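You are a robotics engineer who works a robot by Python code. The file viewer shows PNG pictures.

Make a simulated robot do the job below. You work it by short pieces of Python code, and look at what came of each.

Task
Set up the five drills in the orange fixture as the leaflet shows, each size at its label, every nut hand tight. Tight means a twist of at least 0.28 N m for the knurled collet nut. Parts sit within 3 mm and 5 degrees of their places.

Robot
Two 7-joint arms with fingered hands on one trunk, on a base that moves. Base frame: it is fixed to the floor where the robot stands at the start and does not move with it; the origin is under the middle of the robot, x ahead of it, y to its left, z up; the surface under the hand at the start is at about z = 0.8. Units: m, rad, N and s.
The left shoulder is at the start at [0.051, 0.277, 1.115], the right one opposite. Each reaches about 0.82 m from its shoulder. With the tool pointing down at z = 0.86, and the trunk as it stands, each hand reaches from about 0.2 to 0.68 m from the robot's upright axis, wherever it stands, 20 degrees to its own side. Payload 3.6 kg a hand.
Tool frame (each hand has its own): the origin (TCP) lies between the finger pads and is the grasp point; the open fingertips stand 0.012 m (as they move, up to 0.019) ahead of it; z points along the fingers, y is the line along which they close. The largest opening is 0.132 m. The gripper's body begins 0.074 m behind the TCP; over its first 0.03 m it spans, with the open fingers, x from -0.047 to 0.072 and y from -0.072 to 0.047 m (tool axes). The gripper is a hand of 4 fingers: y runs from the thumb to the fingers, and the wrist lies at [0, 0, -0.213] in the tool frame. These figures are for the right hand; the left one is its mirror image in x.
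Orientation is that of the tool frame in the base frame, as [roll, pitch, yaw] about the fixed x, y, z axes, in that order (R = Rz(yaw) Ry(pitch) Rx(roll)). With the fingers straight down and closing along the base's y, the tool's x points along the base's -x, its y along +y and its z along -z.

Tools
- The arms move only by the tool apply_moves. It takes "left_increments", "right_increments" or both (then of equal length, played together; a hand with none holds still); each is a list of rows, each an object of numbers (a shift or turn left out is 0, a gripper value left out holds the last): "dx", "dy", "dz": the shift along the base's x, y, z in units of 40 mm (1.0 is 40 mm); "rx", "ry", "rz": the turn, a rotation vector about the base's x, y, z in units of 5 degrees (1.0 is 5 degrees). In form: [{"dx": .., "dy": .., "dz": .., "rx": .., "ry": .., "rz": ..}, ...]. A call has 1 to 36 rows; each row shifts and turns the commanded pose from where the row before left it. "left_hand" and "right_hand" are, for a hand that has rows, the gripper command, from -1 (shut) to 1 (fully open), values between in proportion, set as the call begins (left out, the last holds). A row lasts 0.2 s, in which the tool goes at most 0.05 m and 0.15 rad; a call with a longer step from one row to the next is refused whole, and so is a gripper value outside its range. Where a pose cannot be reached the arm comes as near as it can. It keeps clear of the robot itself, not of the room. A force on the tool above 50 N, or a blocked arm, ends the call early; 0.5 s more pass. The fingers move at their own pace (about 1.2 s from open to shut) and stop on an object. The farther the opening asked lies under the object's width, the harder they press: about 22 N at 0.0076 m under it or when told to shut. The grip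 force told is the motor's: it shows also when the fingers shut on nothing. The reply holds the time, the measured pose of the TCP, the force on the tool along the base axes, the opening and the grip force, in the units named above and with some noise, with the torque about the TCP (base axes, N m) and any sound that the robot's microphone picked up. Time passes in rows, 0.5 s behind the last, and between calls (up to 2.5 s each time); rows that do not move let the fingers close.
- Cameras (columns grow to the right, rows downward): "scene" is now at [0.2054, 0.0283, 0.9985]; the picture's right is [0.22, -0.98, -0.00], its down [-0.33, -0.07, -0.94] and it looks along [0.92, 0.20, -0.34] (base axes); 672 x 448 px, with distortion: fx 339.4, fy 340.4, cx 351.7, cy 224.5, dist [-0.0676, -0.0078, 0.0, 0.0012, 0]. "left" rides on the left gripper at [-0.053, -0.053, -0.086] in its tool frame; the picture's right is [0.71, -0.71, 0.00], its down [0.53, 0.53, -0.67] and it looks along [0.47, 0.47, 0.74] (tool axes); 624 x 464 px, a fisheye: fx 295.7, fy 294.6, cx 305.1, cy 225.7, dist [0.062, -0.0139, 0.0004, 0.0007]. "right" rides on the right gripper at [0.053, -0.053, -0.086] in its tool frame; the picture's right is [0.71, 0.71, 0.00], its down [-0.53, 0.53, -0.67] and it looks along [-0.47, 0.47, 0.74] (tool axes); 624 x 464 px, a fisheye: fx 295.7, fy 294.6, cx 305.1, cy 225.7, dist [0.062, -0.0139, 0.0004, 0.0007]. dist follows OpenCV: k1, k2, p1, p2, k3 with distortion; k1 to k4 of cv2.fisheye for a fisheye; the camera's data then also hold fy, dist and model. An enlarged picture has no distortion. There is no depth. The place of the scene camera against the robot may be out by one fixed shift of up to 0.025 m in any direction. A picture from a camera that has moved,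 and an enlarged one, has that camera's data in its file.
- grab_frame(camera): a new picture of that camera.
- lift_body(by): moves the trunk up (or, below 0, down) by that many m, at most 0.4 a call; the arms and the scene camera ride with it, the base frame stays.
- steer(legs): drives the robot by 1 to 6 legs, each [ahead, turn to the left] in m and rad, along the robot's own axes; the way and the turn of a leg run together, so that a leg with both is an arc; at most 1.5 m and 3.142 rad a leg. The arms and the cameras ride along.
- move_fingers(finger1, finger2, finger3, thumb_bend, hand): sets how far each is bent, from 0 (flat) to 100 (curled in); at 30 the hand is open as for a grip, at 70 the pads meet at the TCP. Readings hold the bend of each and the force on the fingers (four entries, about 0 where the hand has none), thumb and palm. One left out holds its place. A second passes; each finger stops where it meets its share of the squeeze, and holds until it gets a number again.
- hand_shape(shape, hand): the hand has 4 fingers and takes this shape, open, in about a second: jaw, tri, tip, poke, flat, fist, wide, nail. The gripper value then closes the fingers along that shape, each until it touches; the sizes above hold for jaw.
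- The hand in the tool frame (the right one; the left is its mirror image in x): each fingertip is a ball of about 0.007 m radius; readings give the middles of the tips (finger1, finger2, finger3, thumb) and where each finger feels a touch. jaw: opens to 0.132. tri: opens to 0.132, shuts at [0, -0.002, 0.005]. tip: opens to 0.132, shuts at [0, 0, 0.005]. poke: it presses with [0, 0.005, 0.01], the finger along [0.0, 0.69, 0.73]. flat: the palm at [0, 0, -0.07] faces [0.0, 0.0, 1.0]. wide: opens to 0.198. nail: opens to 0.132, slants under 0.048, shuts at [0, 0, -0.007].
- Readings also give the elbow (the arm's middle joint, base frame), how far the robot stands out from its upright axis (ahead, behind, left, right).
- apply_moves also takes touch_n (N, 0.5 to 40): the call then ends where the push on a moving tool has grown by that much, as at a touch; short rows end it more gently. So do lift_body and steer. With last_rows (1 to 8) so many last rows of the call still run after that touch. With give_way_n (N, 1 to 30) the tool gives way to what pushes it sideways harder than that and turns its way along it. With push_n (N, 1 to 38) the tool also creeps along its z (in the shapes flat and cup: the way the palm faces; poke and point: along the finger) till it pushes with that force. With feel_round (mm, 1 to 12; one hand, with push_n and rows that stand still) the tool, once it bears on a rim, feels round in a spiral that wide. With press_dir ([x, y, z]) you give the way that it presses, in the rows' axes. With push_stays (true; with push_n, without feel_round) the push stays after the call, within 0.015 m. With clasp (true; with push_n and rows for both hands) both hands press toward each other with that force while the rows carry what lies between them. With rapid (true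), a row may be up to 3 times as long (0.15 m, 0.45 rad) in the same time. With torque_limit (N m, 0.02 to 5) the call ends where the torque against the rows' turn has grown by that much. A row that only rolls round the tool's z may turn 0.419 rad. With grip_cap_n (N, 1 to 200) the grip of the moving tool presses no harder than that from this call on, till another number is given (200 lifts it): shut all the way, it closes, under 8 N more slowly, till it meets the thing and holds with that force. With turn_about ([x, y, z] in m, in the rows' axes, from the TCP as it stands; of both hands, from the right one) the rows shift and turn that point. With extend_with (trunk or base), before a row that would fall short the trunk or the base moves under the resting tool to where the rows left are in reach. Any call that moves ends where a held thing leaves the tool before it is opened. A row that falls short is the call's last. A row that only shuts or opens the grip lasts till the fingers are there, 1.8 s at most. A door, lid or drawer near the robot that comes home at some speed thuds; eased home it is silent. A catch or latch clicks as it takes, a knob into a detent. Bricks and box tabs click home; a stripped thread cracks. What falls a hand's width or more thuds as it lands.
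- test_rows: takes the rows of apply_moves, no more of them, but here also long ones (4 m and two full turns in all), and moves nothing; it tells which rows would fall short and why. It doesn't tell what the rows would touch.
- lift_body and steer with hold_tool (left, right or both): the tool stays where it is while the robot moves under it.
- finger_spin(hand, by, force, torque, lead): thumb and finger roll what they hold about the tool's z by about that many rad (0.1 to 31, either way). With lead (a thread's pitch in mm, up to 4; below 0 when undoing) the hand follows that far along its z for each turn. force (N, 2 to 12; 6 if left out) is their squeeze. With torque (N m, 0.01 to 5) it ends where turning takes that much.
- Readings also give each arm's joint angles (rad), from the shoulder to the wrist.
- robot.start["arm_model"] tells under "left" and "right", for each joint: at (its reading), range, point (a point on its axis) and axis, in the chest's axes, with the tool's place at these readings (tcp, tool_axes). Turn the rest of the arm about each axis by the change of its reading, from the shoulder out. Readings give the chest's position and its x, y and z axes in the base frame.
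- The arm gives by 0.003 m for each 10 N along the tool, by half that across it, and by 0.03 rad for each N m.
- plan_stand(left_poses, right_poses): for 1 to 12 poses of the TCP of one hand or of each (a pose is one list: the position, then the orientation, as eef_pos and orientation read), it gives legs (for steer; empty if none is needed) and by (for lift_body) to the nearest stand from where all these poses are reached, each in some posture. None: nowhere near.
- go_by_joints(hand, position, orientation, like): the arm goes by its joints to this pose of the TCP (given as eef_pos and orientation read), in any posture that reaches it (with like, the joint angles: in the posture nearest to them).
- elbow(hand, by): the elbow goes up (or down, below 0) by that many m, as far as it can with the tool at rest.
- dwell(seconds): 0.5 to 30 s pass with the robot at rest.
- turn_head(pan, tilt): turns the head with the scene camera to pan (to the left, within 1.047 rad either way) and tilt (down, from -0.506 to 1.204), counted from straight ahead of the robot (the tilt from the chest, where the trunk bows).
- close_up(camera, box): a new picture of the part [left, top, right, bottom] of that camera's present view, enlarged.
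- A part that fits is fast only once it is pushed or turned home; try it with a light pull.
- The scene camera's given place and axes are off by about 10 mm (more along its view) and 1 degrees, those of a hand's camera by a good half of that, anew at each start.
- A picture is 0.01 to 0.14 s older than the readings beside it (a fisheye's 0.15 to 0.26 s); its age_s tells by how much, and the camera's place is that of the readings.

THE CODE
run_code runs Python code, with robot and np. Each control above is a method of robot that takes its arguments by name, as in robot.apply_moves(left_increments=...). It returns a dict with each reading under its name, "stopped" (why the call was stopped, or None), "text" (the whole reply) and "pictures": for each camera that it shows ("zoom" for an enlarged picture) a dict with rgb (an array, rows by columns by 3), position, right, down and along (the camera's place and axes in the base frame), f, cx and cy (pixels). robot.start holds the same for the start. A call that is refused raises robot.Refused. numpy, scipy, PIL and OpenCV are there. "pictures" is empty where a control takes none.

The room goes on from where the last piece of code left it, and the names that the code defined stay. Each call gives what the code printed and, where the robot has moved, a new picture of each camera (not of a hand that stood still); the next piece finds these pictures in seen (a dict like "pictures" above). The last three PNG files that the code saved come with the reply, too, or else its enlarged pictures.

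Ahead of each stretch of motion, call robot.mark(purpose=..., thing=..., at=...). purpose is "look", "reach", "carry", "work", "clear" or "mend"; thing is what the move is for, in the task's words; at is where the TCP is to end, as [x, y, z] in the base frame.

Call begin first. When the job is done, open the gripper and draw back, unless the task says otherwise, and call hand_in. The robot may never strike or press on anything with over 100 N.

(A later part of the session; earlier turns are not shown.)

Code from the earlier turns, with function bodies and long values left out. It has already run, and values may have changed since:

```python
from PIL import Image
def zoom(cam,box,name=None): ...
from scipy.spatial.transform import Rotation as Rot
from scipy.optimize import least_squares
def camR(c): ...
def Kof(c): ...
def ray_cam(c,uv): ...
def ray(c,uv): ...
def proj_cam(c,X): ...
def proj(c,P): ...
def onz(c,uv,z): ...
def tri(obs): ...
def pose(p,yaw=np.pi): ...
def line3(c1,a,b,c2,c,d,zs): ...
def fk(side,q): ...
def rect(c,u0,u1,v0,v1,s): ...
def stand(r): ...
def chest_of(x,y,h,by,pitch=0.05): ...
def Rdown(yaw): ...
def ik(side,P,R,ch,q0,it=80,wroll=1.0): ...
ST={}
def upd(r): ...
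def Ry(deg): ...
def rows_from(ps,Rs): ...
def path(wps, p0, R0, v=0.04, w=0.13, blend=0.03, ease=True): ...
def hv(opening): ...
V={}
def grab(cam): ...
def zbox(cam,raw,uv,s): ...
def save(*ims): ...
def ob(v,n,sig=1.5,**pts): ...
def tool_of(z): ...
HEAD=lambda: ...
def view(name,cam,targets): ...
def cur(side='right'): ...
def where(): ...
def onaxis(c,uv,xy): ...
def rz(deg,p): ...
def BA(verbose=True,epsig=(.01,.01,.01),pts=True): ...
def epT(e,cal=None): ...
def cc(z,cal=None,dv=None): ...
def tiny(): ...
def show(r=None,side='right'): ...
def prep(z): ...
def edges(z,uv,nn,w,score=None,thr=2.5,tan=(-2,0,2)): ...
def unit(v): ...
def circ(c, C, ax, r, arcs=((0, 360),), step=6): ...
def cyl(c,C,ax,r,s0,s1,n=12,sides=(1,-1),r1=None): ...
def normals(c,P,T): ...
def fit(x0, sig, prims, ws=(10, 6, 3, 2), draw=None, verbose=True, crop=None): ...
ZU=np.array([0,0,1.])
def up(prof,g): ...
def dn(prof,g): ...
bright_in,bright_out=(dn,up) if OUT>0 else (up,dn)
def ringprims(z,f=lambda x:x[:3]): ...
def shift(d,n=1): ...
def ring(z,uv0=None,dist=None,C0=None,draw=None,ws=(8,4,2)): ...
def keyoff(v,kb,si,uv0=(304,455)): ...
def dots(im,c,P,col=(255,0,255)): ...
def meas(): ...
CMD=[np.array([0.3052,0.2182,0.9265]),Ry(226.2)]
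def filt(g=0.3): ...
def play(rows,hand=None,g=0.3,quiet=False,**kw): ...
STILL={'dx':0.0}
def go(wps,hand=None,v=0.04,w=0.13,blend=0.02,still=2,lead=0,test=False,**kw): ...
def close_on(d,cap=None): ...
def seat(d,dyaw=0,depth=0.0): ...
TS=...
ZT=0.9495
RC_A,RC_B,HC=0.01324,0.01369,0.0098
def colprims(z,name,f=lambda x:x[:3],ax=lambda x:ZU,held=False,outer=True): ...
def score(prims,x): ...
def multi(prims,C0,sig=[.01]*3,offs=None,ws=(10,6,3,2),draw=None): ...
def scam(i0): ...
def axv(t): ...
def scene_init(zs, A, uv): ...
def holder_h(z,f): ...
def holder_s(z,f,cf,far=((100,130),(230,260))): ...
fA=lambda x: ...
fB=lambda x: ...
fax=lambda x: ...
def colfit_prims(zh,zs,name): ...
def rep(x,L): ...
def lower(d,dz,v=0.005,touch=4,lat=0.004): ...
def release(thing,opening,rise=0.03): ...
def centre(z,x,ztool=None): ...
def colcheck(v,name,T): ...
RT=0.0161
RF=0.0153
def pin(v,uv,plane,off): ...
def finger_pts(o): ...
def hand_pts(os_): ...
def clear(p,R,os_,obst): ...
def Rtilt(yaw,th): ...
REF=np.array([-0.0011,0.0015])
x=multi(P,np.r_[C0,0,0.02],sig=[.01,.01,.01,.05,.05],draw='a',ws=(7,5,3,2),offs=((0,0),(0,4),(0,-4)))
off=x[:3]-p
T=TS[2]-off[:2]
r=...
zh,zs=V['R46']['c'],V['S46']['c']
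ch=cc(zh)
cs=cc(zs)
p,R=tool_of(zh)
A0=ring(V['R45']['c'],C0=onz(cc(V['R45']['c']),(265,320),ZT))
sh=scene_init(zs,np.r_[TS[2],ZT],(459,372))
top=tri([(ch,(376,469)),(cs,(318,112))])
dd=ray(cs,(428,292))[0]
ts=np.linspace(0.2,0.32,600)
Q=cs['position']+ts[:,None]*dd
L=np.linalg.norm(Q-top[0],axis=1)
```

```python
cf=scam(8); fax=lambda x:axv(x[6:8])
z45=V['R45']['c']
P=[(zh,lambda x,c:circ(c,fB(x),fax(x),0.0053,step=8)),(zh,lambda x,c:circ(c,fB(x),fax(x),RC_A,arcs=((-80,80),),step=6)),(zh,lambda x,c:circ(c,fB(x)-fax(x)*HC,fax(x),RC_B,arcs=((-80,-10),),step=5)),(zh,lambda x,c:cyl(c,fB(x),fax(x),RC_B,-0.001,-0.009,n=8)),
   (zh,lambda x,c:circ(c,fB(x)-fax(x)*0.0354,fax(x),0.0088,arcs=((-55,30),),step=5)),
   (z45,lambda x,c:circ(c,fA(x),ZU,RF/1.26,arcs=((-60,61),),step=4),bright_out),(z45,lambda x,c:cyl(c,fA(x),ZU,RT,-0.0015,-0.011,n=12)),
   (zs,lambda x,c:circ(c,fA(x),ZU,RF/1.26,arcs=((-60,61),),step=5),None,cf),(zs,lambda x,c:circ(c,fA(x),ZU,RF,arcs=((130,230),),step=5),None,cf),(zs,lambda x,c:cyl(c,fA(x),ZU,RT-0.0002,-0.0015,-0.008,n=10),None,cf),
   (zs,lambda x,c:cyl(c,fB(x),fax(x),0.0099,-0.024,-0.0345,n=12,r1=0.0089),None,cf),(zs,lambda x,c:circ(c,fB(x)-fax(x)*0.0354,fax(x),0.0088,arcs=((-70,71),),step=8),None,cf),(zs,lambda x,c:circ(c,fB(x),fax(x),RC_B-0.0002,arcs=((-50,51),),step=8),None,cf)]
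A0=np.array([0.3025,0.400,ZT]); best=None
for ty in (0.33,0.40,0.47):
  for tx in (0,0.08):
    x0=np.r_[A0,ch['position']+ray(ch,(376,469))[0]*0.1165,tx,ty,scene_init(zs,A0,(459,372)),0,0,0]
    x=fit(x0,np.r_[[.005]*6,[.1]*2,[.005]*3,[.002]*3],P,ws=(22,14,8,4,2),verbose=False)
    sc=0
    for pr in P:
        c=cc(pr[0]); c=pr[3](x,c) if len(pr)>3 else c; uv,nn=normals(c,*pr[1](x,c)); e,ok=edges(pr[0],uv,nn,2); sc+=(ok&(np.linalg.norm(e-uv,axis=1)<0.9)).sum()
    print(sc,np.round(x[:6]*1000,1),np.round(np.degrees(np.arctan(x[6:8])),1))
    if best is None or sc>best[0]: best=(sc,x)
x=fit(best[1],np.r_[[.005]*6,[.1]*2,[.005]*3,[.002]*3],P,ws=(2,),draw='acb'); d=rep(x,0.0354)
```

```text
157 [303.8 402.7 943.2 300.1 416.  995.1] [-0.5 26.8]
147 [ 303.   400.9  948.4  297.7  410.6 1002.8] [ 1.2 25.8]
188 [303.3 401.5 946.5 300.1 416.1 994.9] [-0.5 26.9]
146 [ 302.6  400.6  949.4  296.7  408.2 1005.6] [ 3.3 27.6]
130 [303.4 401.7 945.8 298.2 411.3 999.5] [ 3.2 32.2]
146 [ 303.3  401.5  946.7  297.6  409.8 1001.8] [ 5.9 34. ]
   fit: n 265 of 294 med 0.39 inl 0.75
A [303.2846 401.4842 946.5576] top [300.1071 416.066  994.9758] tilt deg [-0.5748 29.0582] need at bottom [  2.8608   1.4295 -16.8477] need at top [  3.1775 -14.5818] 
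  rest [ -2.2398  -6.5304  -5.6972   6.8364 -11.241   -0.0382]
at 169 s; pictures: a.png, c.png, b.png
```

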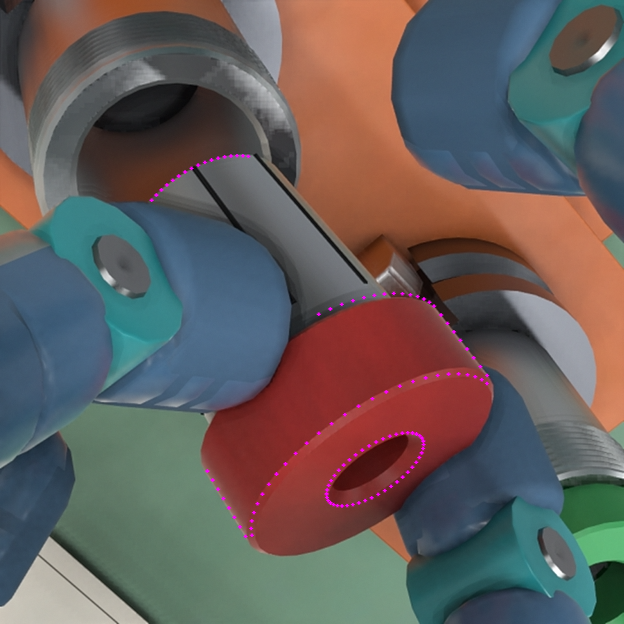

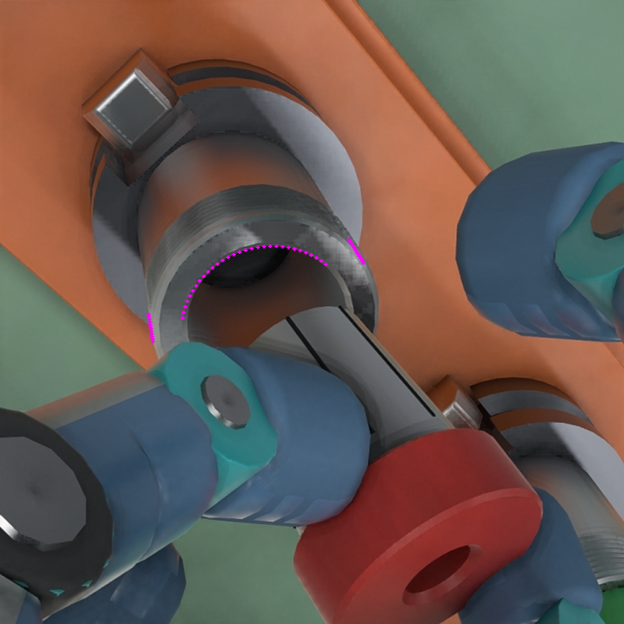

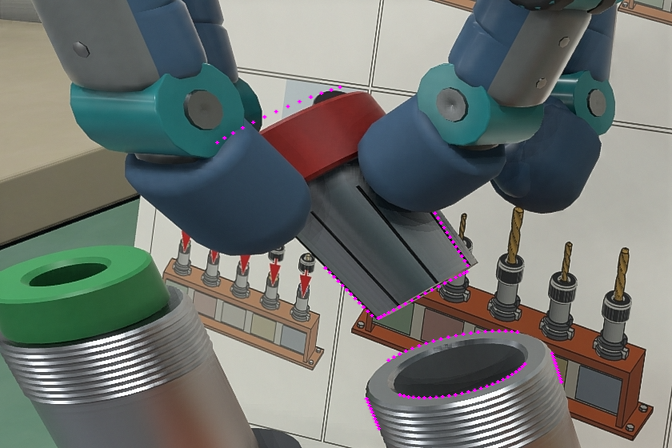

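```python
LC,RB=0.034,0.0096
P=[(zh,lambda x,c:circ(c,fB(x),fax(x),0.0053,step=8)),(zh,lambda x,c:circ(c,fB(x)-0.0005*fax(x),fax(x),RC_B,arcs=((-80,80),),step=6)),(zh,lambda x,c:circ(c,fB(x),fax(x),RC_A,arcs=((100,165),),step=6)),(zh,lambda x,c:circ(c,fB(x)-fax(x)*HC,fax(x),RC_B,arcs=((-80,-10),),step=5)),(zh,lambda x,c:cyl(c,fB(x),fax(x),RC_B,-0.001,-0.009,n=8)),
   (zh,lambda x,c:circ(c,fB(x)-fax(x)*LC,fax(x),RB,arcs=((-55,20),),step=5)),
   (z45,lambda x,c:circ(c,fA(x),ZU,RF/1.26,arcs=((-60,61),),step=4),bright_out),(z45,lambda x,c:cyl(c,fA(x),ZU,RT,-0.0015,-0.011,n=12)),
   (zs,lambda x,c:circ(c,fA(x),ZU,RF/1.26,arcs=((-60,61),),step=5),None,cf),(zs,lambda x,c:circ(c,fA(x),ZU,RF,arcs=((130,230),),step=5),None,cf),(zs,lambda x,c:cyl(c,fA(x),ZU,RT-0.0002,-0.0015,-0.008,n=10),None,cf),
   (zs,lambda x,c:cyl(c,fB(x),fax(x),0.0102,-0.024,-0.0335,n=12,r1=RB),None,cf),(zs,lambda x,c:circ(c,fB(x)-fax(x)*LC,fax(x),RB,arcs=((-70,71),),step=8),None,cf),(zs,lambda x,c:circ(c,fB(x),fax(x),RC_B-0.0002,arcs=((-20,71),),step=8),None,cf)]
# start from hand-picked points
def res0(x):
    c2=cf(x,cc(zs)); c1=cc(zh); B=fB(x); a=fax(x)
    def ln(c,Pp,u,v):
        q=proj(c,Pp); n=unit([v[1]-u[1],u[0]-v[0]]); return (q-u)@n
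    S=cyl(c1,B,a,RC_B,-0.001,-0.009,n=2)[0]; l1=[ln(c1,S[:2],(440,312),(488,372)),ln(c1,S[2:],(203,462),(247,543))]; l2=[ln(c1,S[2:],(440,312),(488,372)),ln(c1,S[:2],(203,462),(247,543))]
    l=min((np.ravel(l1),np.ravel(l2)),key=lambda e:np.abs(e).sum())
    return np.r_[proj(c1,B)[0]-(376,469),l,(proj(c2,B)[0]-(311,113))/3,proj(c2,B-a*LC)[0]-(428,291),proj(c2,fA(x))[0]-(459,372),(proj(cc(z45),fA(x))[0]-(268,325))/3,(x[2]-ZT)/0.0007,x[8:11]/0.005,x[11:14]/0.002]
s=least_squares(res0,np.r_[A0,0.301,0.415,0.995,0,0.4,scene_init(zs,A0,(459,372)),0,0,0],x_scale=0.001); print(np.round(s.fun,1)); rep(s.x,LC)
x=fit(s.x,np.r_[.003,.003,.0007,[.003]*3,[.05]*2,[.003]*3,[.002]*3],P,ws=(6,4,2),draw='acb'); d=rep(x,LC)
import os; os.remove('c.png')
```

```text
[-0.4  0.1  0.3  0.9 -0.1 -1.7 -3.5  2.  -0.3  0.2  1.7 -0.9  4.6 -0.4 -2.  -0.1 -0.5 -0.3 -0.6 -0.7  0.2]
A [301.1635 401.6352 948.1332] top [299.657  414.7266 996.6483] tilt deg [-1.6119 23.8334] need at bottom [  0.6237  -0.0374 -17.1333] need at top [  1.5066 -13.0914] 
  rest [-0.6678 -2.3987 -1.4708 -1.2331 -1.4878  0.3048]
   fit: n 273 of 302 med 0.4 inl 0.79
A [301.5337 400.7714 948.7089] top [300.1036 416.2972 994.7336] tilt deg [-0.7711 32.8379] need at bottom [  1.0332   1.3796 -16.5281] need at top [  1.4302 -15.5258] 
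  rest [-2.5019 -7.7824 -3.4716 12.9915 -2.1448  0.3679]
at 169 s; pictures: a.png, b.png
```

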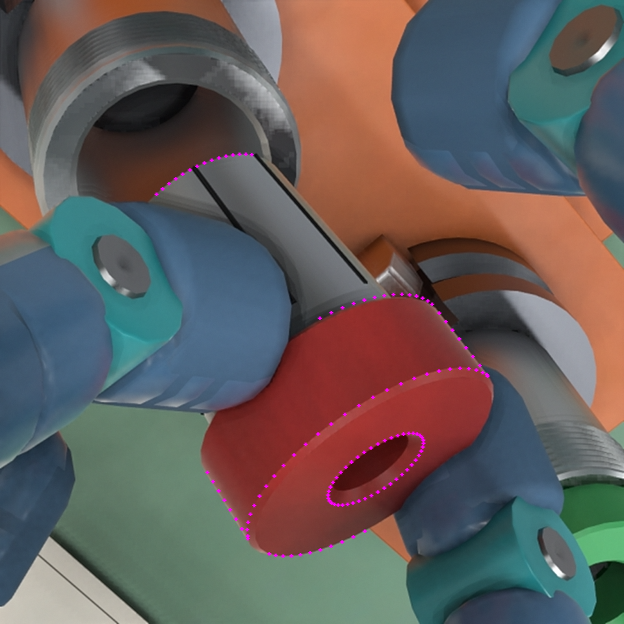

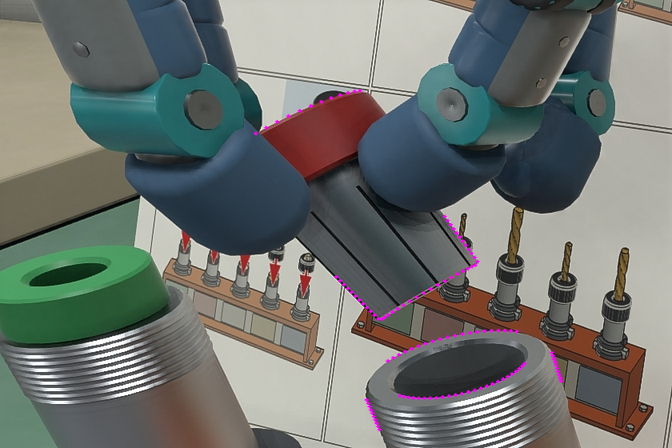

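```python
bot=np.array([0.3005,0.3999,0.9652]); p,R=tool_of(zh); rel=p-bot
Rx=Rot.from_rotvec([np.radians(26),np.radians(0.7),0]).as_matrix()
t=CMD[0]+(Rx@rel-rel)+[0.0009,0.0008,-0.0105]
robot.mark(purpose='mend',thing='red collet upright over T2',at=list(t))
r=go([(t,Rx@CMD[1])],v=0.02,w=0.10,blend=0.004)
print(ST['right_bend'],ST['right_fingertips'],[l for l in r['text'].split('\n') if 'touch' in l])
view('R47','right',{'c':((318,225),130)}); view('S47','scene',{'c':((*TS[2],0.965),85)})
save(V['R47']['c'],V['S47']['c'])
```

```text
t 170.4 | pos [0.3045, 0.3842, 0.9746] F [-0.7, 0.4, -0.7] T [-0.03, -0.03, -0.01] open 0.0161 grip 5.1 ff [0.0, 4.9, 0.0, 0.1, 5.7, 0.0]
   q [1.182, 0.927, -1.124, 1.965, 1.485, -1.079, 0.365] elb [0.4996, 0.0459, 1.1635] base [-0.0446, 0.1006, 0.891] chest z 1.1913
   cmd [303.57 384.69 976.16] yaw 194.2 lean [-17.26  22.09] | meas [303.6 384.3 975.7] [-17.38  22.06]
[55.0, 52.0, 55.0, 77.0] [[0.0312, -0.0002, 0.0055], [0.0005, 0.033, 0.0118], [-0.0306, -0.0009, 0.0049], [-0.0004, 0.0, 0.0005]] ['right_touch: [-, [0.0007, 0.0317, 0.0059], -, [-0.0004, 0.0038, 0.0013]]']
at 170 s; pictures: scene, right, a.png, b.png
```

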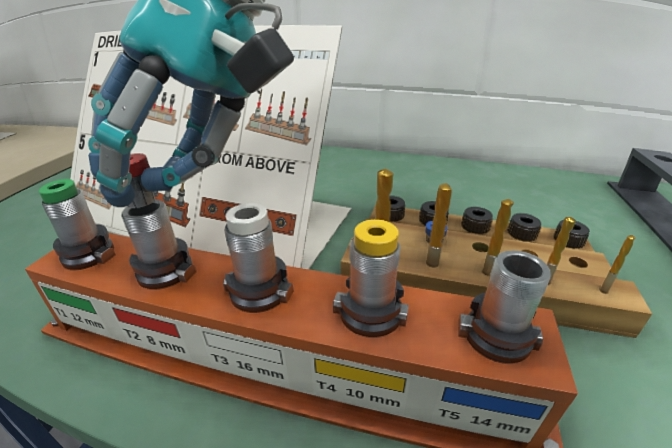

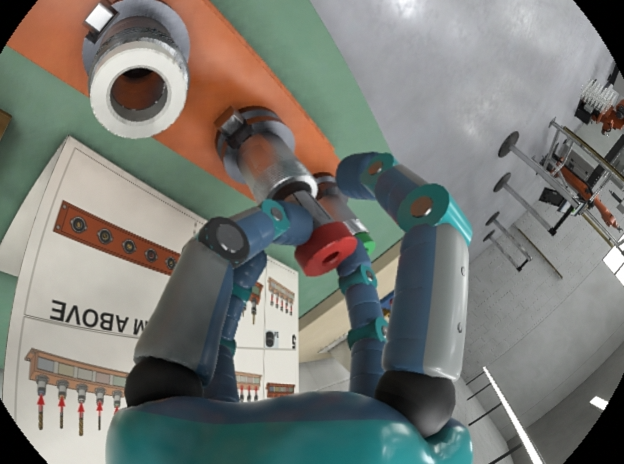

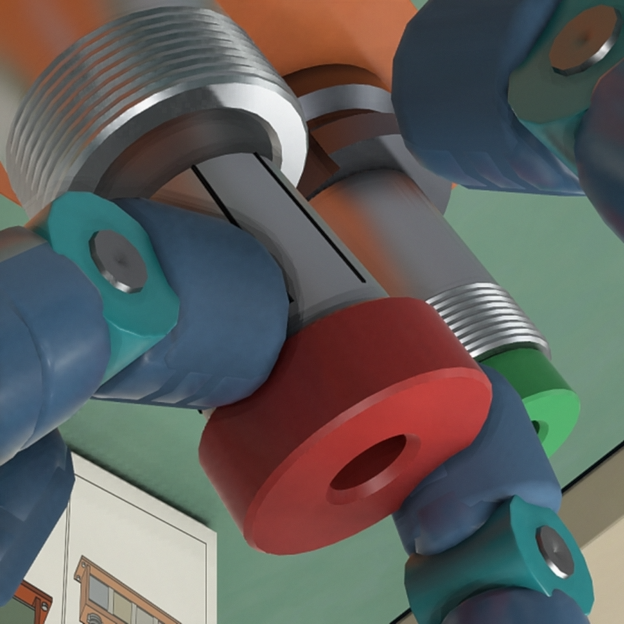

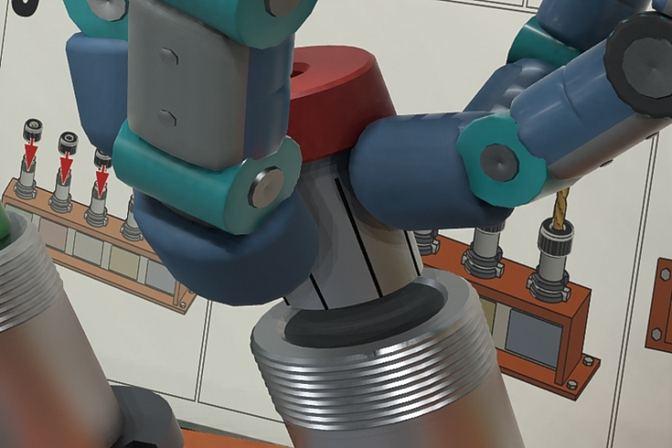

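```python
robot.mark(purpose='carry',thing='red collet into T2',at=list(CMD[0]+[0,0,-0.018]))
r=lower([0.0006,-0.0003],-0.022,v=0.004,touch=2.0,lat=0.003)
print(ST['right_bend'],ST['right_fingertips'],[l for l in r['text'].split('\n') if 'touch' in l])
view('R48','right',{'c':((318,225),130)}); view('S48','scene',{'c':((*TS[2],0.96),85)})
save(V['R48']['c'],V['S48']['c'])
```

```text
t 172.1 | pos [0.3053, 0.3842, 0.9549] F [-0.2, 0.1, 0.1] T [-0.03, 0.0, -0.01] open 0.0161 grip 6.9 ff [0.0, 5.3, 0.0, 0.0, 7.3, 0.0]
   q [1.147, 0.911, -1.143, 1.948, 1.447, -1.052, 0.351] elb [0.4968, 0.0424, 1.152] base [-0.0446, 0.1006, 0.891] chest z 1.1913
   cmd [304.41 384.45 954.55] yaw 194.22 lean [-17.3   22.09] | meas [305.  384.6 955.5] [-17.4  22.1]
[55.0, 52.0, 55.0, 77.0] [[0.0312, -0.0002, 0.0055], [0.0006, 0.0316, 0.012], [-0.0306, -0.0009, 0.0049], [-0.0004, 0.0, 0.0005]] ['right_touch: [-, [0.0009, 0.0324, 0.0054], -, [-0.002, 0.0028, 0.0028]]']
at 172 s; pictures: scene, right, a.png, b.png
```

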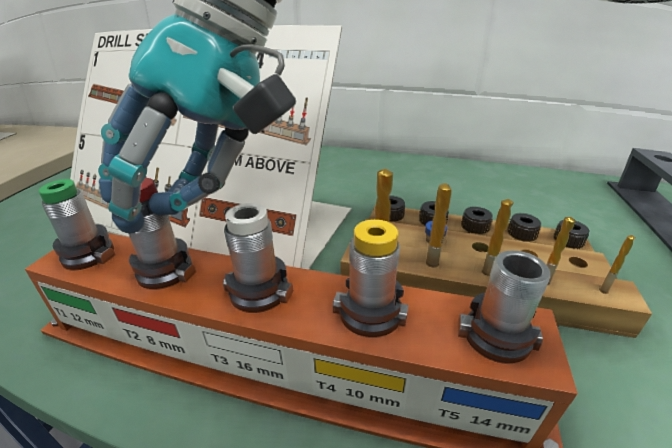

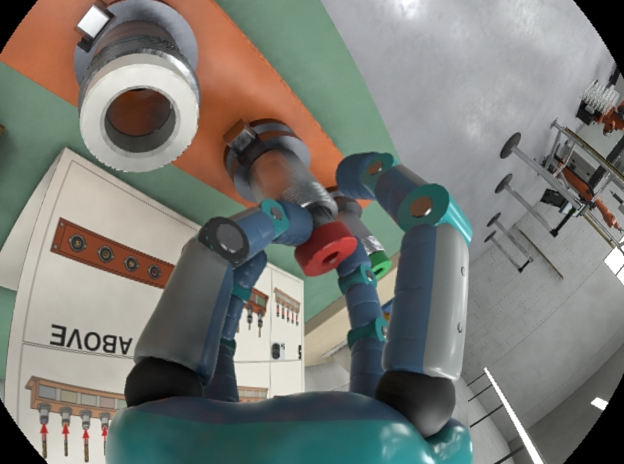

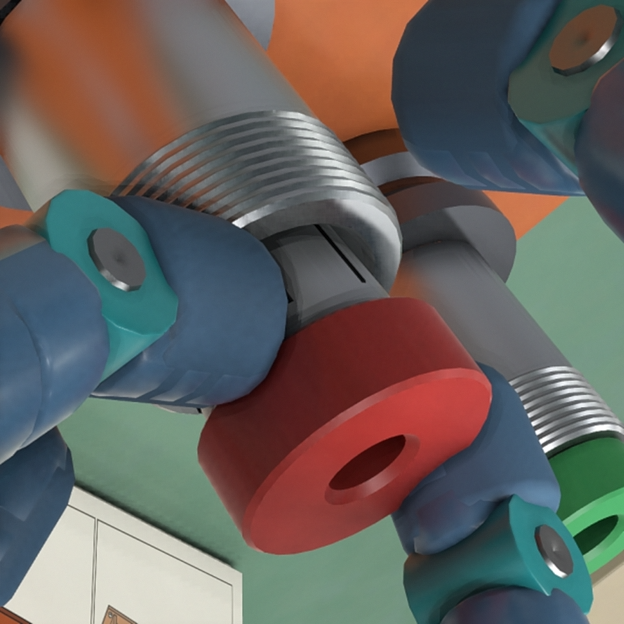

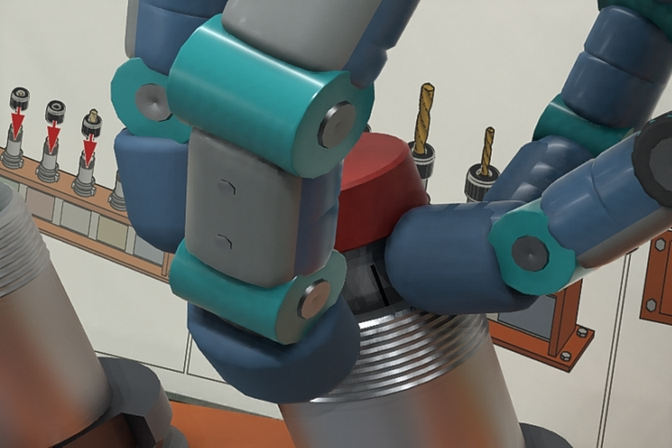

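```python
robot.mark(purpose='clear',thing='red collet',at=list(CMD[0]+[0,-0.01,0.04]))
r=upd(robot.move_fingers(finger2=43,hand='right')); show(r); print(ST['right_bend'],ST['right_fingertips'])
p=CMD[0].copy()
r=go([(p+[0,-0.009,0.003],None),(p+[0.002,-0.011,0.04],None)],v=0.012,blend=0.003,still=1)
view('S49','scene',{'c':((*TS[2],0.96),85)})
save(V['S49']['c'])
```

```text
t 173.4 | pos [0.3046, 0.3825, 0.9542] F [0.4, -3.6, 1.7] T [-0.06, 0.0, 0.01] open 0.0161 grip 2.3 ff [0.1, 0.1, 0.0, 0.1, 4.6, 0.1]
   q [1.147, 0.913, -1.143, 1.951, 1.447, -1.054, 0.353] elb [0.4977, 0.0418, 1.1518] base [-0.0446, 0.1006, 0.891] chest z 1.1913
[55.0, 46.0, 55.0, 75.0] [[0.0312, -0.0002, 0.0055], [-0.0002, 0.0462, 0.008], [-0.0306, -0.0009, 0.0049], [-0.0003, -0.0011, 0.0023]]
t 175.1 | pos [0.3058, 0.3748, 0.9929] F [0.9, 0.5, 0.1] T [0.04, 0.0, -0.01] open 0.0165 grip 0.1 ff [0.0, 0.0, 0.0, 0.0, 0.0, 0.0]
   q [1.192, 0.967, -1.091, 2.007, 1.52, -1.105, 0.374] elb [0.5022, 0.0348, 1.1723] base [-0.0446, 0.1006, 0.891] chest z 1.1913
   cmd [306.29 373.57 994.34] yaw 194.21 lean [-17.31  22.03] | meas [306.  373.9 993.9] [-17.32  21.89]
at 175 s; pictures: scene, right, a.png
```

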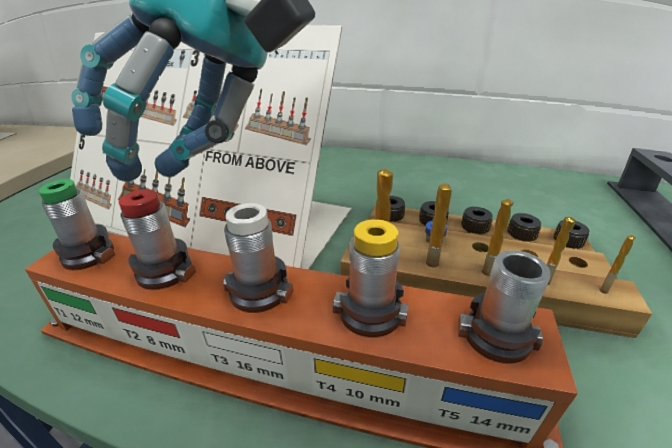

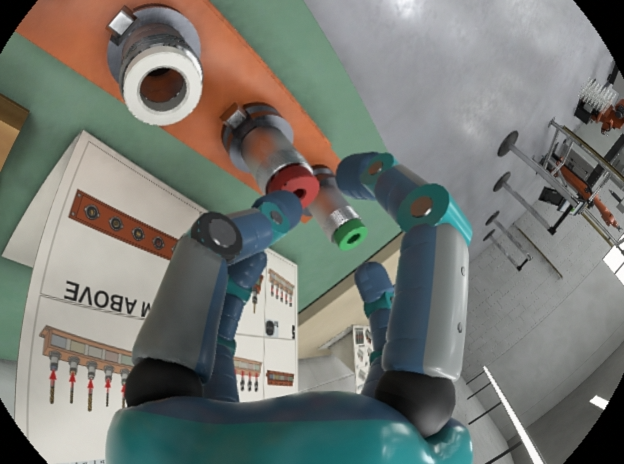

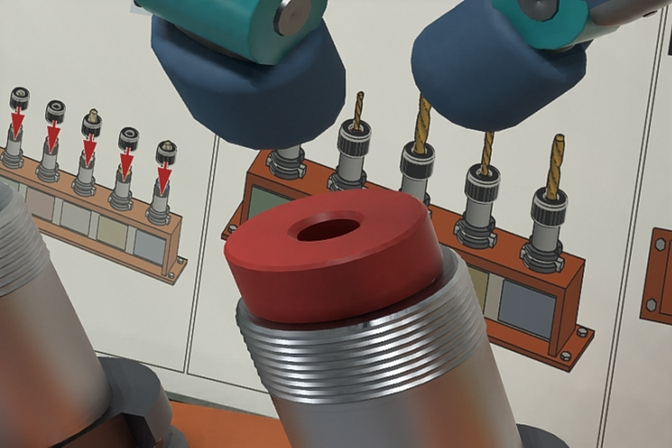

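```python
p=CMD[0].copy(); g=np.array([0.518,0.178])
robot.mark(purpose='reach',thing='blue collet',at=[g[0],g[1],0.841])
r=go([((p[0]+0.02,p[1]-0.02,1.015),None),((0.41,0.255,1.005),Ry(215)),((g[0],g[1],0.985),Ry(226)),((g[0],g[1],0.8425),None)],v=0.035,hand=hv(0.046))
print(ST['right_bend'],ST['right_shape'])
view('R50','right',{'c':((300,215),130),'n2':((0.588,0.183,0.83),104),'d':((0.4436,0.118,0.86),150)})
z=V['R50']['c']; p,R=tool_of(z); x=multi(colprims(z,'blue'),p+[0,0,-0.001],draw='a'); d=centre(z,x,0.0006)
```

```text
t 179.0 | pos [0.5179, 0.1765, 0.8414] F [0.4, 0.2, -0.1] T [0.01, 0.0, -0.01] open 0.0472 grip 0.1 ff [0.0, 0.0, 0.0, 0.0, 0.0, 0.0]
   q [0.909, 1.306, -1.269, 1.826, 1.388, -1.176, -0.735] elb [0.5046, -0.09, 1.1721] base [-0.0446, 0.1006, 0.891] chest z 1.1972
   cmd [517.99 177.48 842.36] yaw 225.94 lean [-0.08  0.06] | meas [518.  176.3 842. ] [-0.27  0.21]
[56.0, 56.0, 56.0, 56.0] jaw
   fit: n 128 of 128 med 0.24 inl 0.91
corr [ 0.5375  1.3077 -0.8479]
at 179 s; pictures: scene, right, a.png
```

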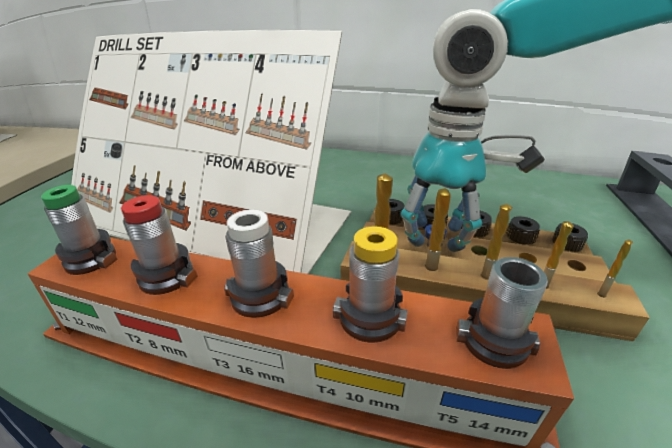

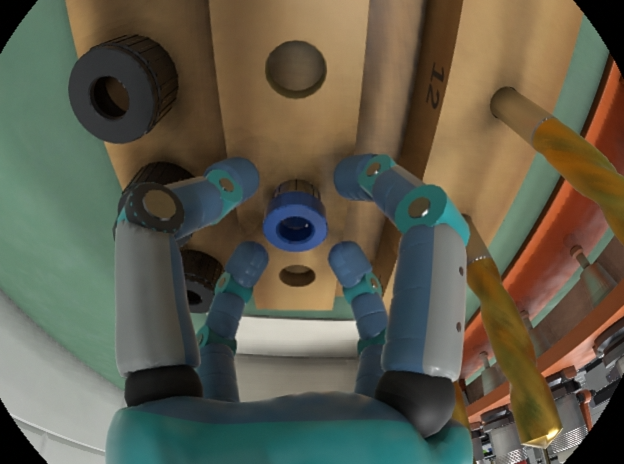

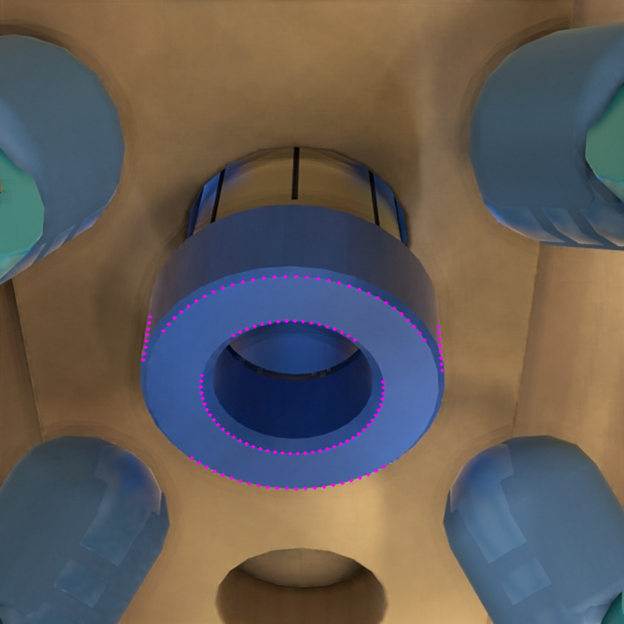

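```python
close_on(d)
assert ST['right_grip_force']>8 and ST['right_opening']>0.018
p=CMD[0].copy(); T=TS[5]+[0.0005,-0.0015]
robot.mark(purpose='carry',thing='blue collet to T5',at=[T[0],T[1],0.96])
r=go([((p[0],p[1],1.012),None),((0.31,0.235,1.016),Ry(244))],v=0.035,blend=0.012,still=0,quiet=True)
def turn(deg):
    r=upd(robot.steer(legs=[[0.0,np.radians(deg)]])); CMD[0],CMD[1]=meas(); show(r); print('   now',CMD[0]*1000)
turn(-18)
upd(robot.turn_head(pan=-0.40,tilt=0.5))
r=go([((T[0],T[1],1.008),Ry(226)),((T[0],T[1],0.991),None)],v=0.02,blend=0.006)
def colcheck(v,name,T):
    view('R'+v,'right',{'c':((300,185),150)}); view('S'+v,'scene',{'c':((*T,0.96),95)})
    zh=V['R'+v]['c']; p,R=tool_of(zh); B=multi(colprims(zh,name,held=True),p+R@[*REF,0.0005])
    A=multi(holder_h(zh,fA),[*T,ZT],sig=[.01,.01,.0006])
    P=holder_h(zh,fA)+colprims(zh,name,fB,fax,held=True)+[(zh,lambda x,c:circ(c,fB(x)-fax(x)*LC,fax(x),RB,arcs=((-45,46),),step=4)),(zh,lambda x,c:circ(c,fB(x)-fax(x)*HC,fax(x),RC_B,arcs=((-18,19),),step=4))]
    x=fit(np.r_[A,B,0,0],[.005,.005,.0006,.005,.005,.005,.03,.03],P,ws=(12,8,4,2),draw='a'); print('in tool',R.T@(x[3:6]-p)*1000)
    Image.fromarray(V['S'+v]['c']['rgb']).save('b.png'); return rep(x,LC),x
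d,x=colcheck('51','blue',T)
```

```text
t 180.8 | pos [0.5181, 0.1788, 0.8403] F [-0.6, 0.6, 0.3] T [0.0, 0.01, 0.01] open 0.024 grip 10.5 ff [9.3, 9.7, 8.9, 0.0, 8.6, 0.1]
   q [0.935, 1.302, -1.306, 1.817, 1.395, -1.159, -0.733] elb [0.5082, -0.0838, 1.172] base [-0.0446, 0.1006, 0.891] chest z 1.1975
   cmd [518.48 178.59 841.34] yaw 225.91 lean [-0.14  0.09] | meas [518.4 178.1 840.9] [-0.28  0.15]
   tips [[0.0165, -0.0005, 0.004], [0.0002, 0.016, 0.005], [-0.0188, 0.0002, 0.0034], [0.0004, -0.0183, 0.0048]]
t 185.6 | pos [0.3276, 0.1295, 1.0159] F [0.5, -0.3, -1.1] T [0.0, 0.0, -0.02] open 0.0237 grip 13.5 ff [12.5, 12.6, 12.0, 0.0, 12.1, 0.0]
   q [1.349, 1.073, -1.15, 2.327, 1.634, -1.569, -0.262] elb [0.4481, -0.1379, 1.2276] base [-0.0515, 0.114, 0.572] chest z 1.1969
   now [ 327.1463  128.7064 1016.7908]
t 187.8 | pos [0.3057, 0.1276, 0.989] F [-0.1, 0.9, -0.7] T [0.02, 0.02, -0.01] open 0.0237 grip 13.9 ff [12.4, 12.5, 12.0, 0.1, 12.1, 0.0]
   q [1.307, 1.025, -1.197, 2.375, 1.548, -1.548, -0.188] elb [0.4467, -0.1266, 1.2119] base [-0.0516, 0.114, 0.572] chest z 1.1969
   cmd [307.92 128.05 990.81] yaw 225.99 lean [-0.02 -0.01] | meas [306.1 127.2 990.4] [-0.07 -0.03]
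   fit: n 84 of 84 med 0.35 inl 1.0
   fit: n 54 of 55 med 0.27 inl 0.8
   fit: n 171 of 172 med 0.16 inl 0.87
in tool [-1.5532  0.7932 -0.8073]
A [307.439  130.6946 950.8633] top [306.9846 128.5464 991.5512] tilt deg [-1.0857  0.5321] need at bottom [-0.1897  2.4638 -6.6955] need at top [0.4544 2.1482] 
  rest []
at 188 s; pictures: scene, right, left, a.png, b.png
```

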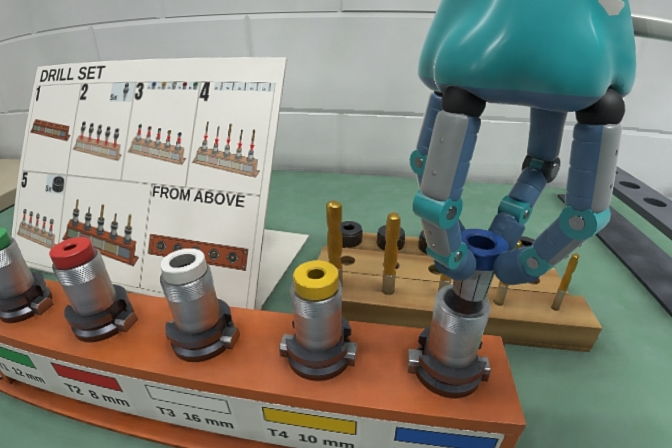

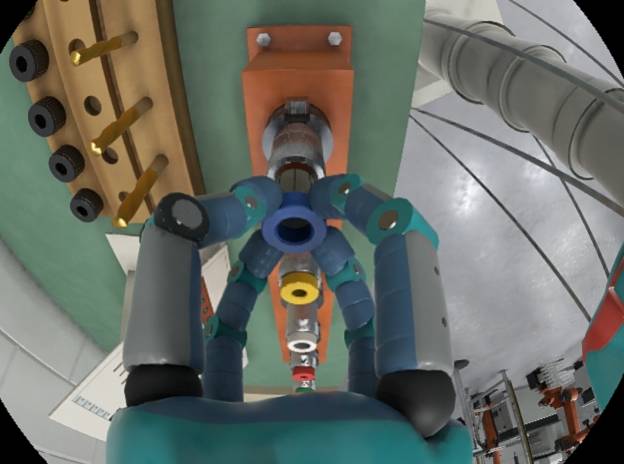

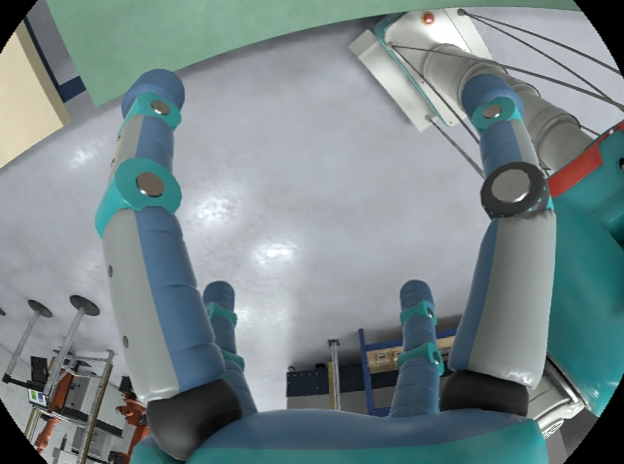

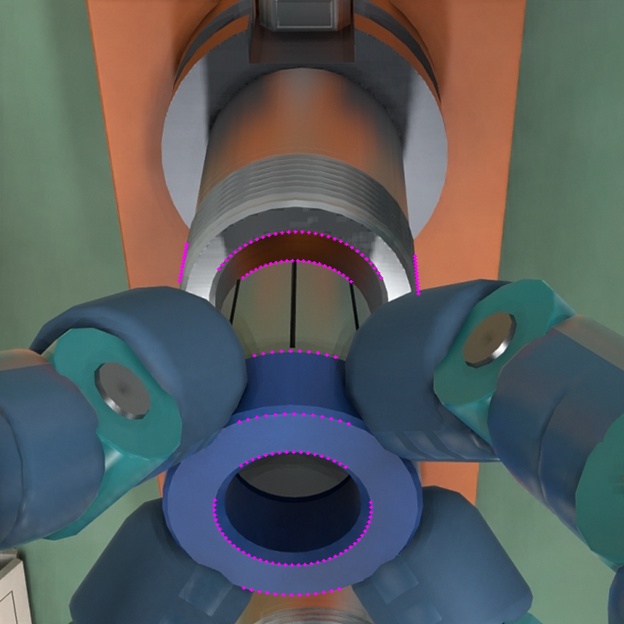

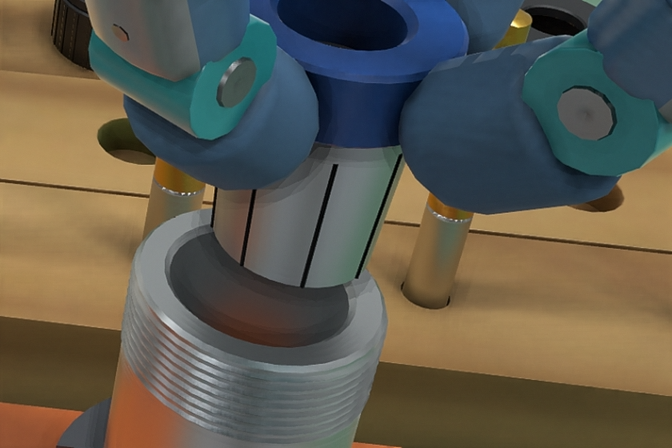

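```python
r=lower([0.0001,0.0023],-0.035)
assert CMD[0][2]<0.9625
release('blue collet',0.040)
view('R52','right',{'c':((300,185),130),'d':((110,100),190)})
view('S52','scene',{'c':((*TS[5],0.955),95),'d14':((0.4434,0.178,0.88),110)})
save(V['S52']['c'],V['R52']['d'])
```

```text
t 190.0 | pos [0.3071, 0.1298, 0.9575] F [1.0, -0.4, 1.7] T [0.0, 0.04, 0.0] open 0.0238 grip 14.0 ff [13.0, 14.5, 12.5, 0.0, 13.6, 0.0]
   q [1.248, 0.995, -1.25, 2.356, 1.445, -1.52, -0.192] elb [0.4481, -0.1238, 1.191] base [-0.0515, 0.114, 0.572] chest z 1.197
   >> ["stopped in row 9 (right hand): the force on the tool changed by as much as was asked; the commanded pose now lies on the row's line, as far along as the tool got"]
   cmd [307.69 130.26 958.69] yaw 225.99 lean [-0.07  0.01] | meas [306.9 130.1 958.7] [-0.2   0.04]
at 192 s; pictures: scene, right, a.png, b.png
```

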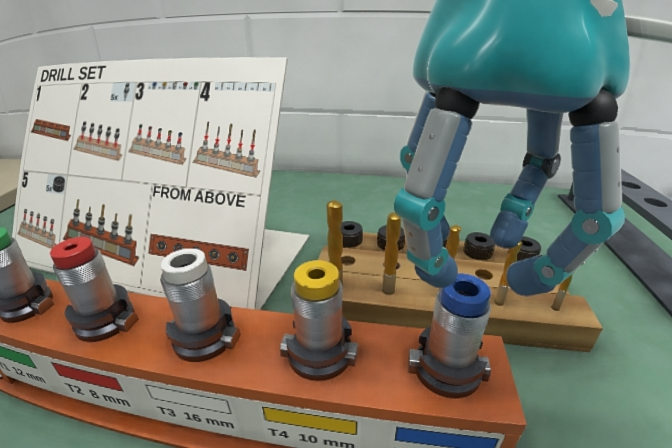

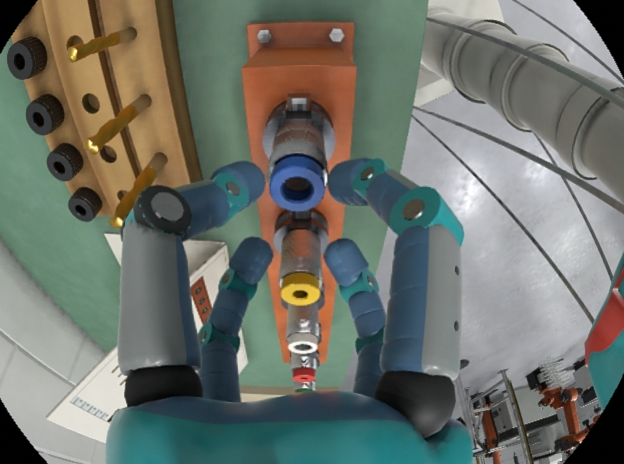

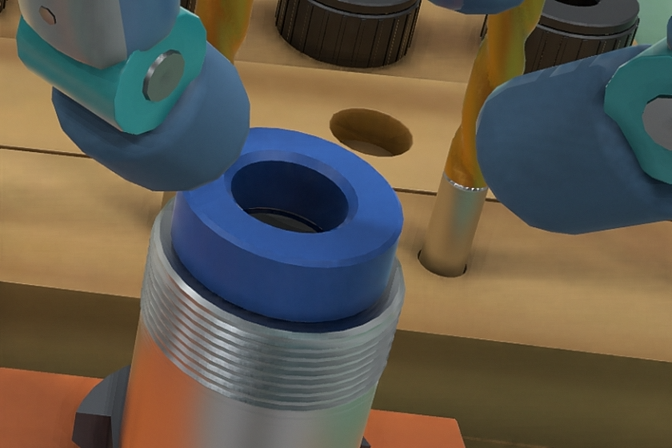

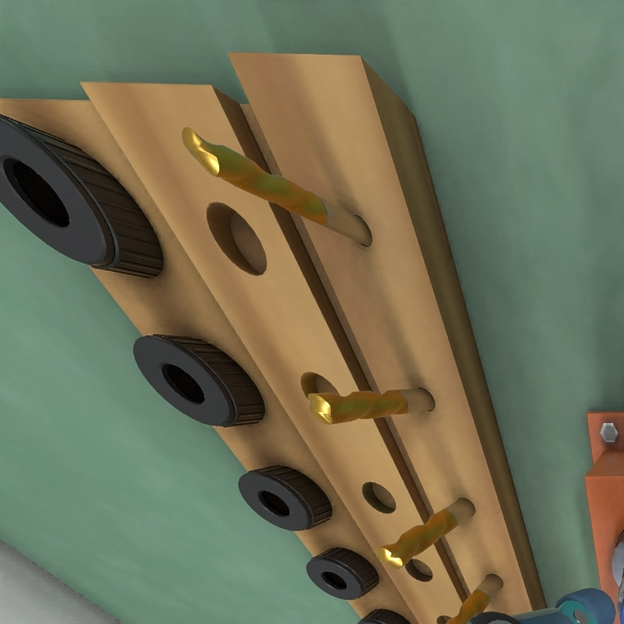

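```python
DR={8:(0.4443,-0.0012,0.906),10:(0.4439,0.0587,0.916),12:(0.4435,0.1187,0.9265),14:(0.4432,0.1787,0.934),16:(0.4429,0.2387,0.943)}
ZB=0.8065
def drill_in_stand(v,n):
    D=DR[n]; view('R'+v,'right',{'c':((300,200),200)}); view('S'+v,'scene',{'c':((D[0],D[1],0.885),100)})
    z=V['R'+v]['c']; r=n/2000
    P=[(z,lambda x,c:cyl(c,x[:3],axv(x[3:5]),r,0.001,0.016,n=14)),(z,lambda x,c:circ(c,x[:3],ZU,r+0.0005,arcs=((-70,71),),step=7))]
    x=multi(P,[D[0],D[1]+0.001,0.8365,0,0],sig=[.005,.005,.0005,.015,.004],draw='a',ws=(8,5,3,2),offs=((0,0),(8,0),(-8,0),(0,8),(0,-8)))
    p,R=tool_of(z); g=x[:3]+axv(x[3:5])*(p[2]-0.005-x[2]); print('hole',x[:3]*1000,'lean',np.degrees(x[3:5]))
    Image.fromarray(V['S'+v]['c']['rgb']).save('b.png'); return centre(z,g)
def reach_drill(n,zg,via=()):
    D=DR[n]; robot.mark(purpose='reach',thing=f'{n} mm drill',at=[D[0],D[1],zg])
    return go(list(via)+[((D[0],D[1],0.985),Ry(226)),((D[0],D[1],zg),None)],v=0.03,blend=0.012)
p=CMD[0].copy()
r=reach_drill(14,0.896,via=[((p[0]+0.03,p[1]+0.008,0.997),None)])
d=drill_in_stand('53',14)
```

```text
t 194.3 | pos [0.4418, 0.1778, 0.8944] F [-0.6, 0.8, -0.9] T [0.0, -0.03, 0.01] open 0.0402 grip 0.0 ff [0.1, 0.0, 0.0, 0.0, 0.0, 0.0]
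   q [1.187, 0.911, -1.295, 1.787, 1.395, -1.405, -0.684] elb [0.4458, -0.1066, 1.1631] base [-0.0515, 0.114, 0.574] chest z 1.1965
   cmd [442.75 178.39 895.89] yaw 226.0 lean [-0.05  0.  ] | meas [441.7 177.7 895.6] [-0.17  0.  ]
   fit: n 49 of 49 med 0.07 inl 0.96
hole [443.6771 178.2907 837.7955] lean [ 0.0338 -0.0105]
corr [ 2.4048 -1.0492 -0.0049]
at 194 s; pictures: scene, right, a.png, b.png
```

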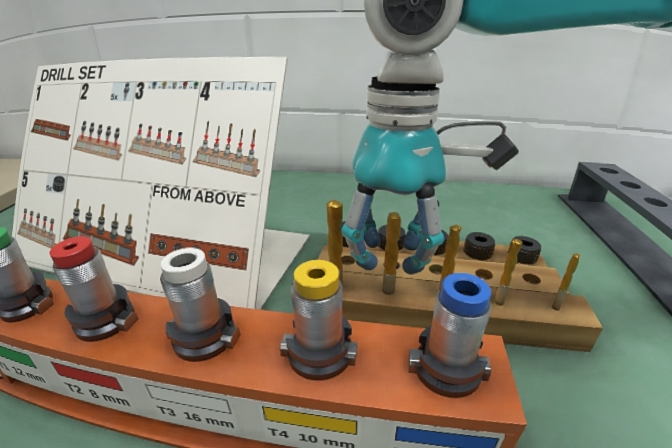

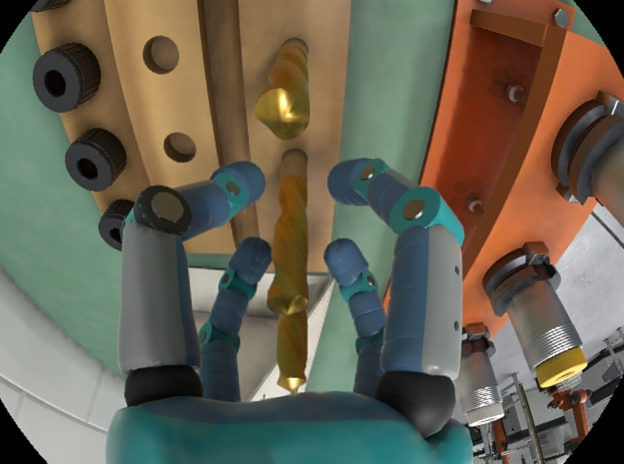

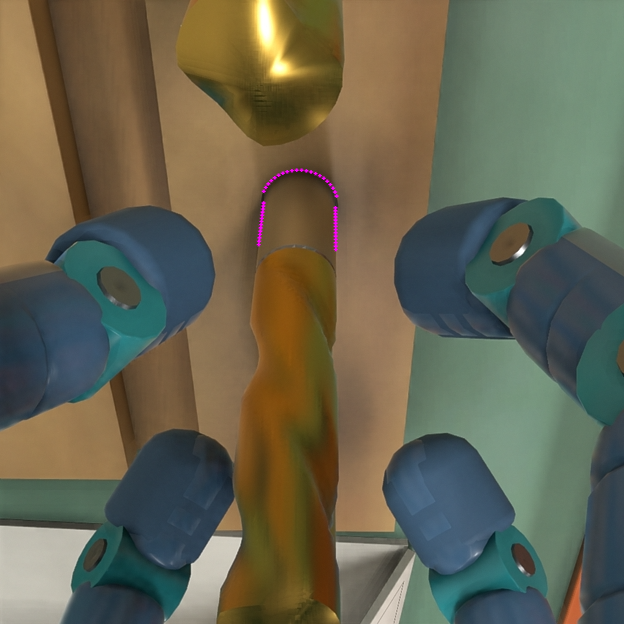

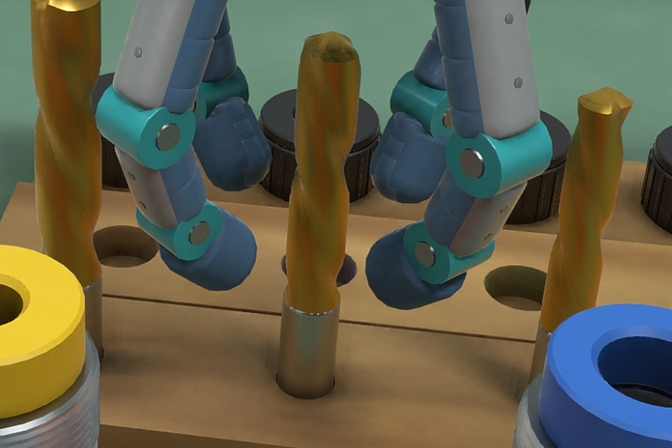

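```python
def touch_line(r): print('  ',[l for l in r['text'].split('\n') if 'touch' in l])
r=close_on([0.0023,-0.0006,0],cap=14); touch_line(r)
if ST['right_grip_force']<8: r=play([STILL],hand=-1); touch_line(r)
assert ST['right_grip_force']>8
p=CMD[0].copy(); LG=p[2]-ZB; T=TS[5]+[0,-0.001]
robot.mark(purpose='carry',thing='14 mm drill to T5',at=[T[0],T[1],0.9595+LG-0.05])
r=go([((p[0],p[1],0.962+LG),None),((T[0]+0.03,T[1]+0.006,0.976+LG),None),((T[0],T[1],0.975+LG),None),((T[0],T[1],0.9645+LG),None)],v=0.03,blend=0.008); touch_line(r)
def dview(v,T):
    view('R'+v,'right',{'c':((*T,0.968),104),'tip':((300,270),140)}); view('S'+v,'scene',{'c':((*T,0.975),85),'up':((*T,1.04),110)})
    save(V['R'+v]['c'],V['S'+v]['c'])
dview('54',TS[5])
```

```text
t 196.2 | pos [0.4437, 0.1777, 0.8934] F [0.7, -1.4, -1.0] T [-0.02, -0.04, -0.01] open 0.0074 grip 14.0 ff [12.9, 13.0, 12.6, 0.0, 12.6, 0.0]
   q [1.185, 0.915, -1.295, 1.782, 1.396, -1.403, -0.695] elb [0.4455, -0.1064, 1.1599] base [-0.0515, 0.114, 0.574] chest z 1.1964
   cmd [444.85 177.61 895.44] yaw 226.0 lean [-0.1  -0.01] | meas [444.4 177.2 894.4] [-0.22 -0.03]
   tips [[0.0124, -0.0004, 0.0052], [0.0001, 0.0124, 0.0047], [-0.0085, -0.0006, 0.0049], [0.0, -0.0088, 0.0054]]
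   ['right_touch: [[0.0076, 0.001, 0.0047], [0.0012, 0.0096, 0.0051], [-0.0052, 0.0016, 0.0058], [0.0012, -0.0048, 0.0041]]']
t 199.3 | pos [0.3095, 0.1296, 1.0506] F [-0.2, -0.3, -0.4] T [-0.01, 0.01, -0.02] open 0.0078 grip 14.3 ff [13.4, 13.8, 12.9, 0.0, 12.2, 0.1]
   q [1.442, 1.066, -1.093, 2.349, 1.761, -1.611, -0.206] elb [0.4499, -0.1276, 1.2475] base [-0.0515, 0.114, 0.574] chest z 1.1946
   cmd [ 308.44  128.91 1052.85] yaw 226.0 lean [-0.11 -0.01] | meas [ 309.   128.9 1051.5] [-0.12 -0.01]
   ['right_touch: [[0.008, 0.0008, 0.0055], [0.0011, 0.01, 0.0046], [-0.0045, 0.0012, 0.0044], [0.0013, -0.0054, 0.0049]]']
at 199 s; pictures: scene, right, a.png, b.png
```

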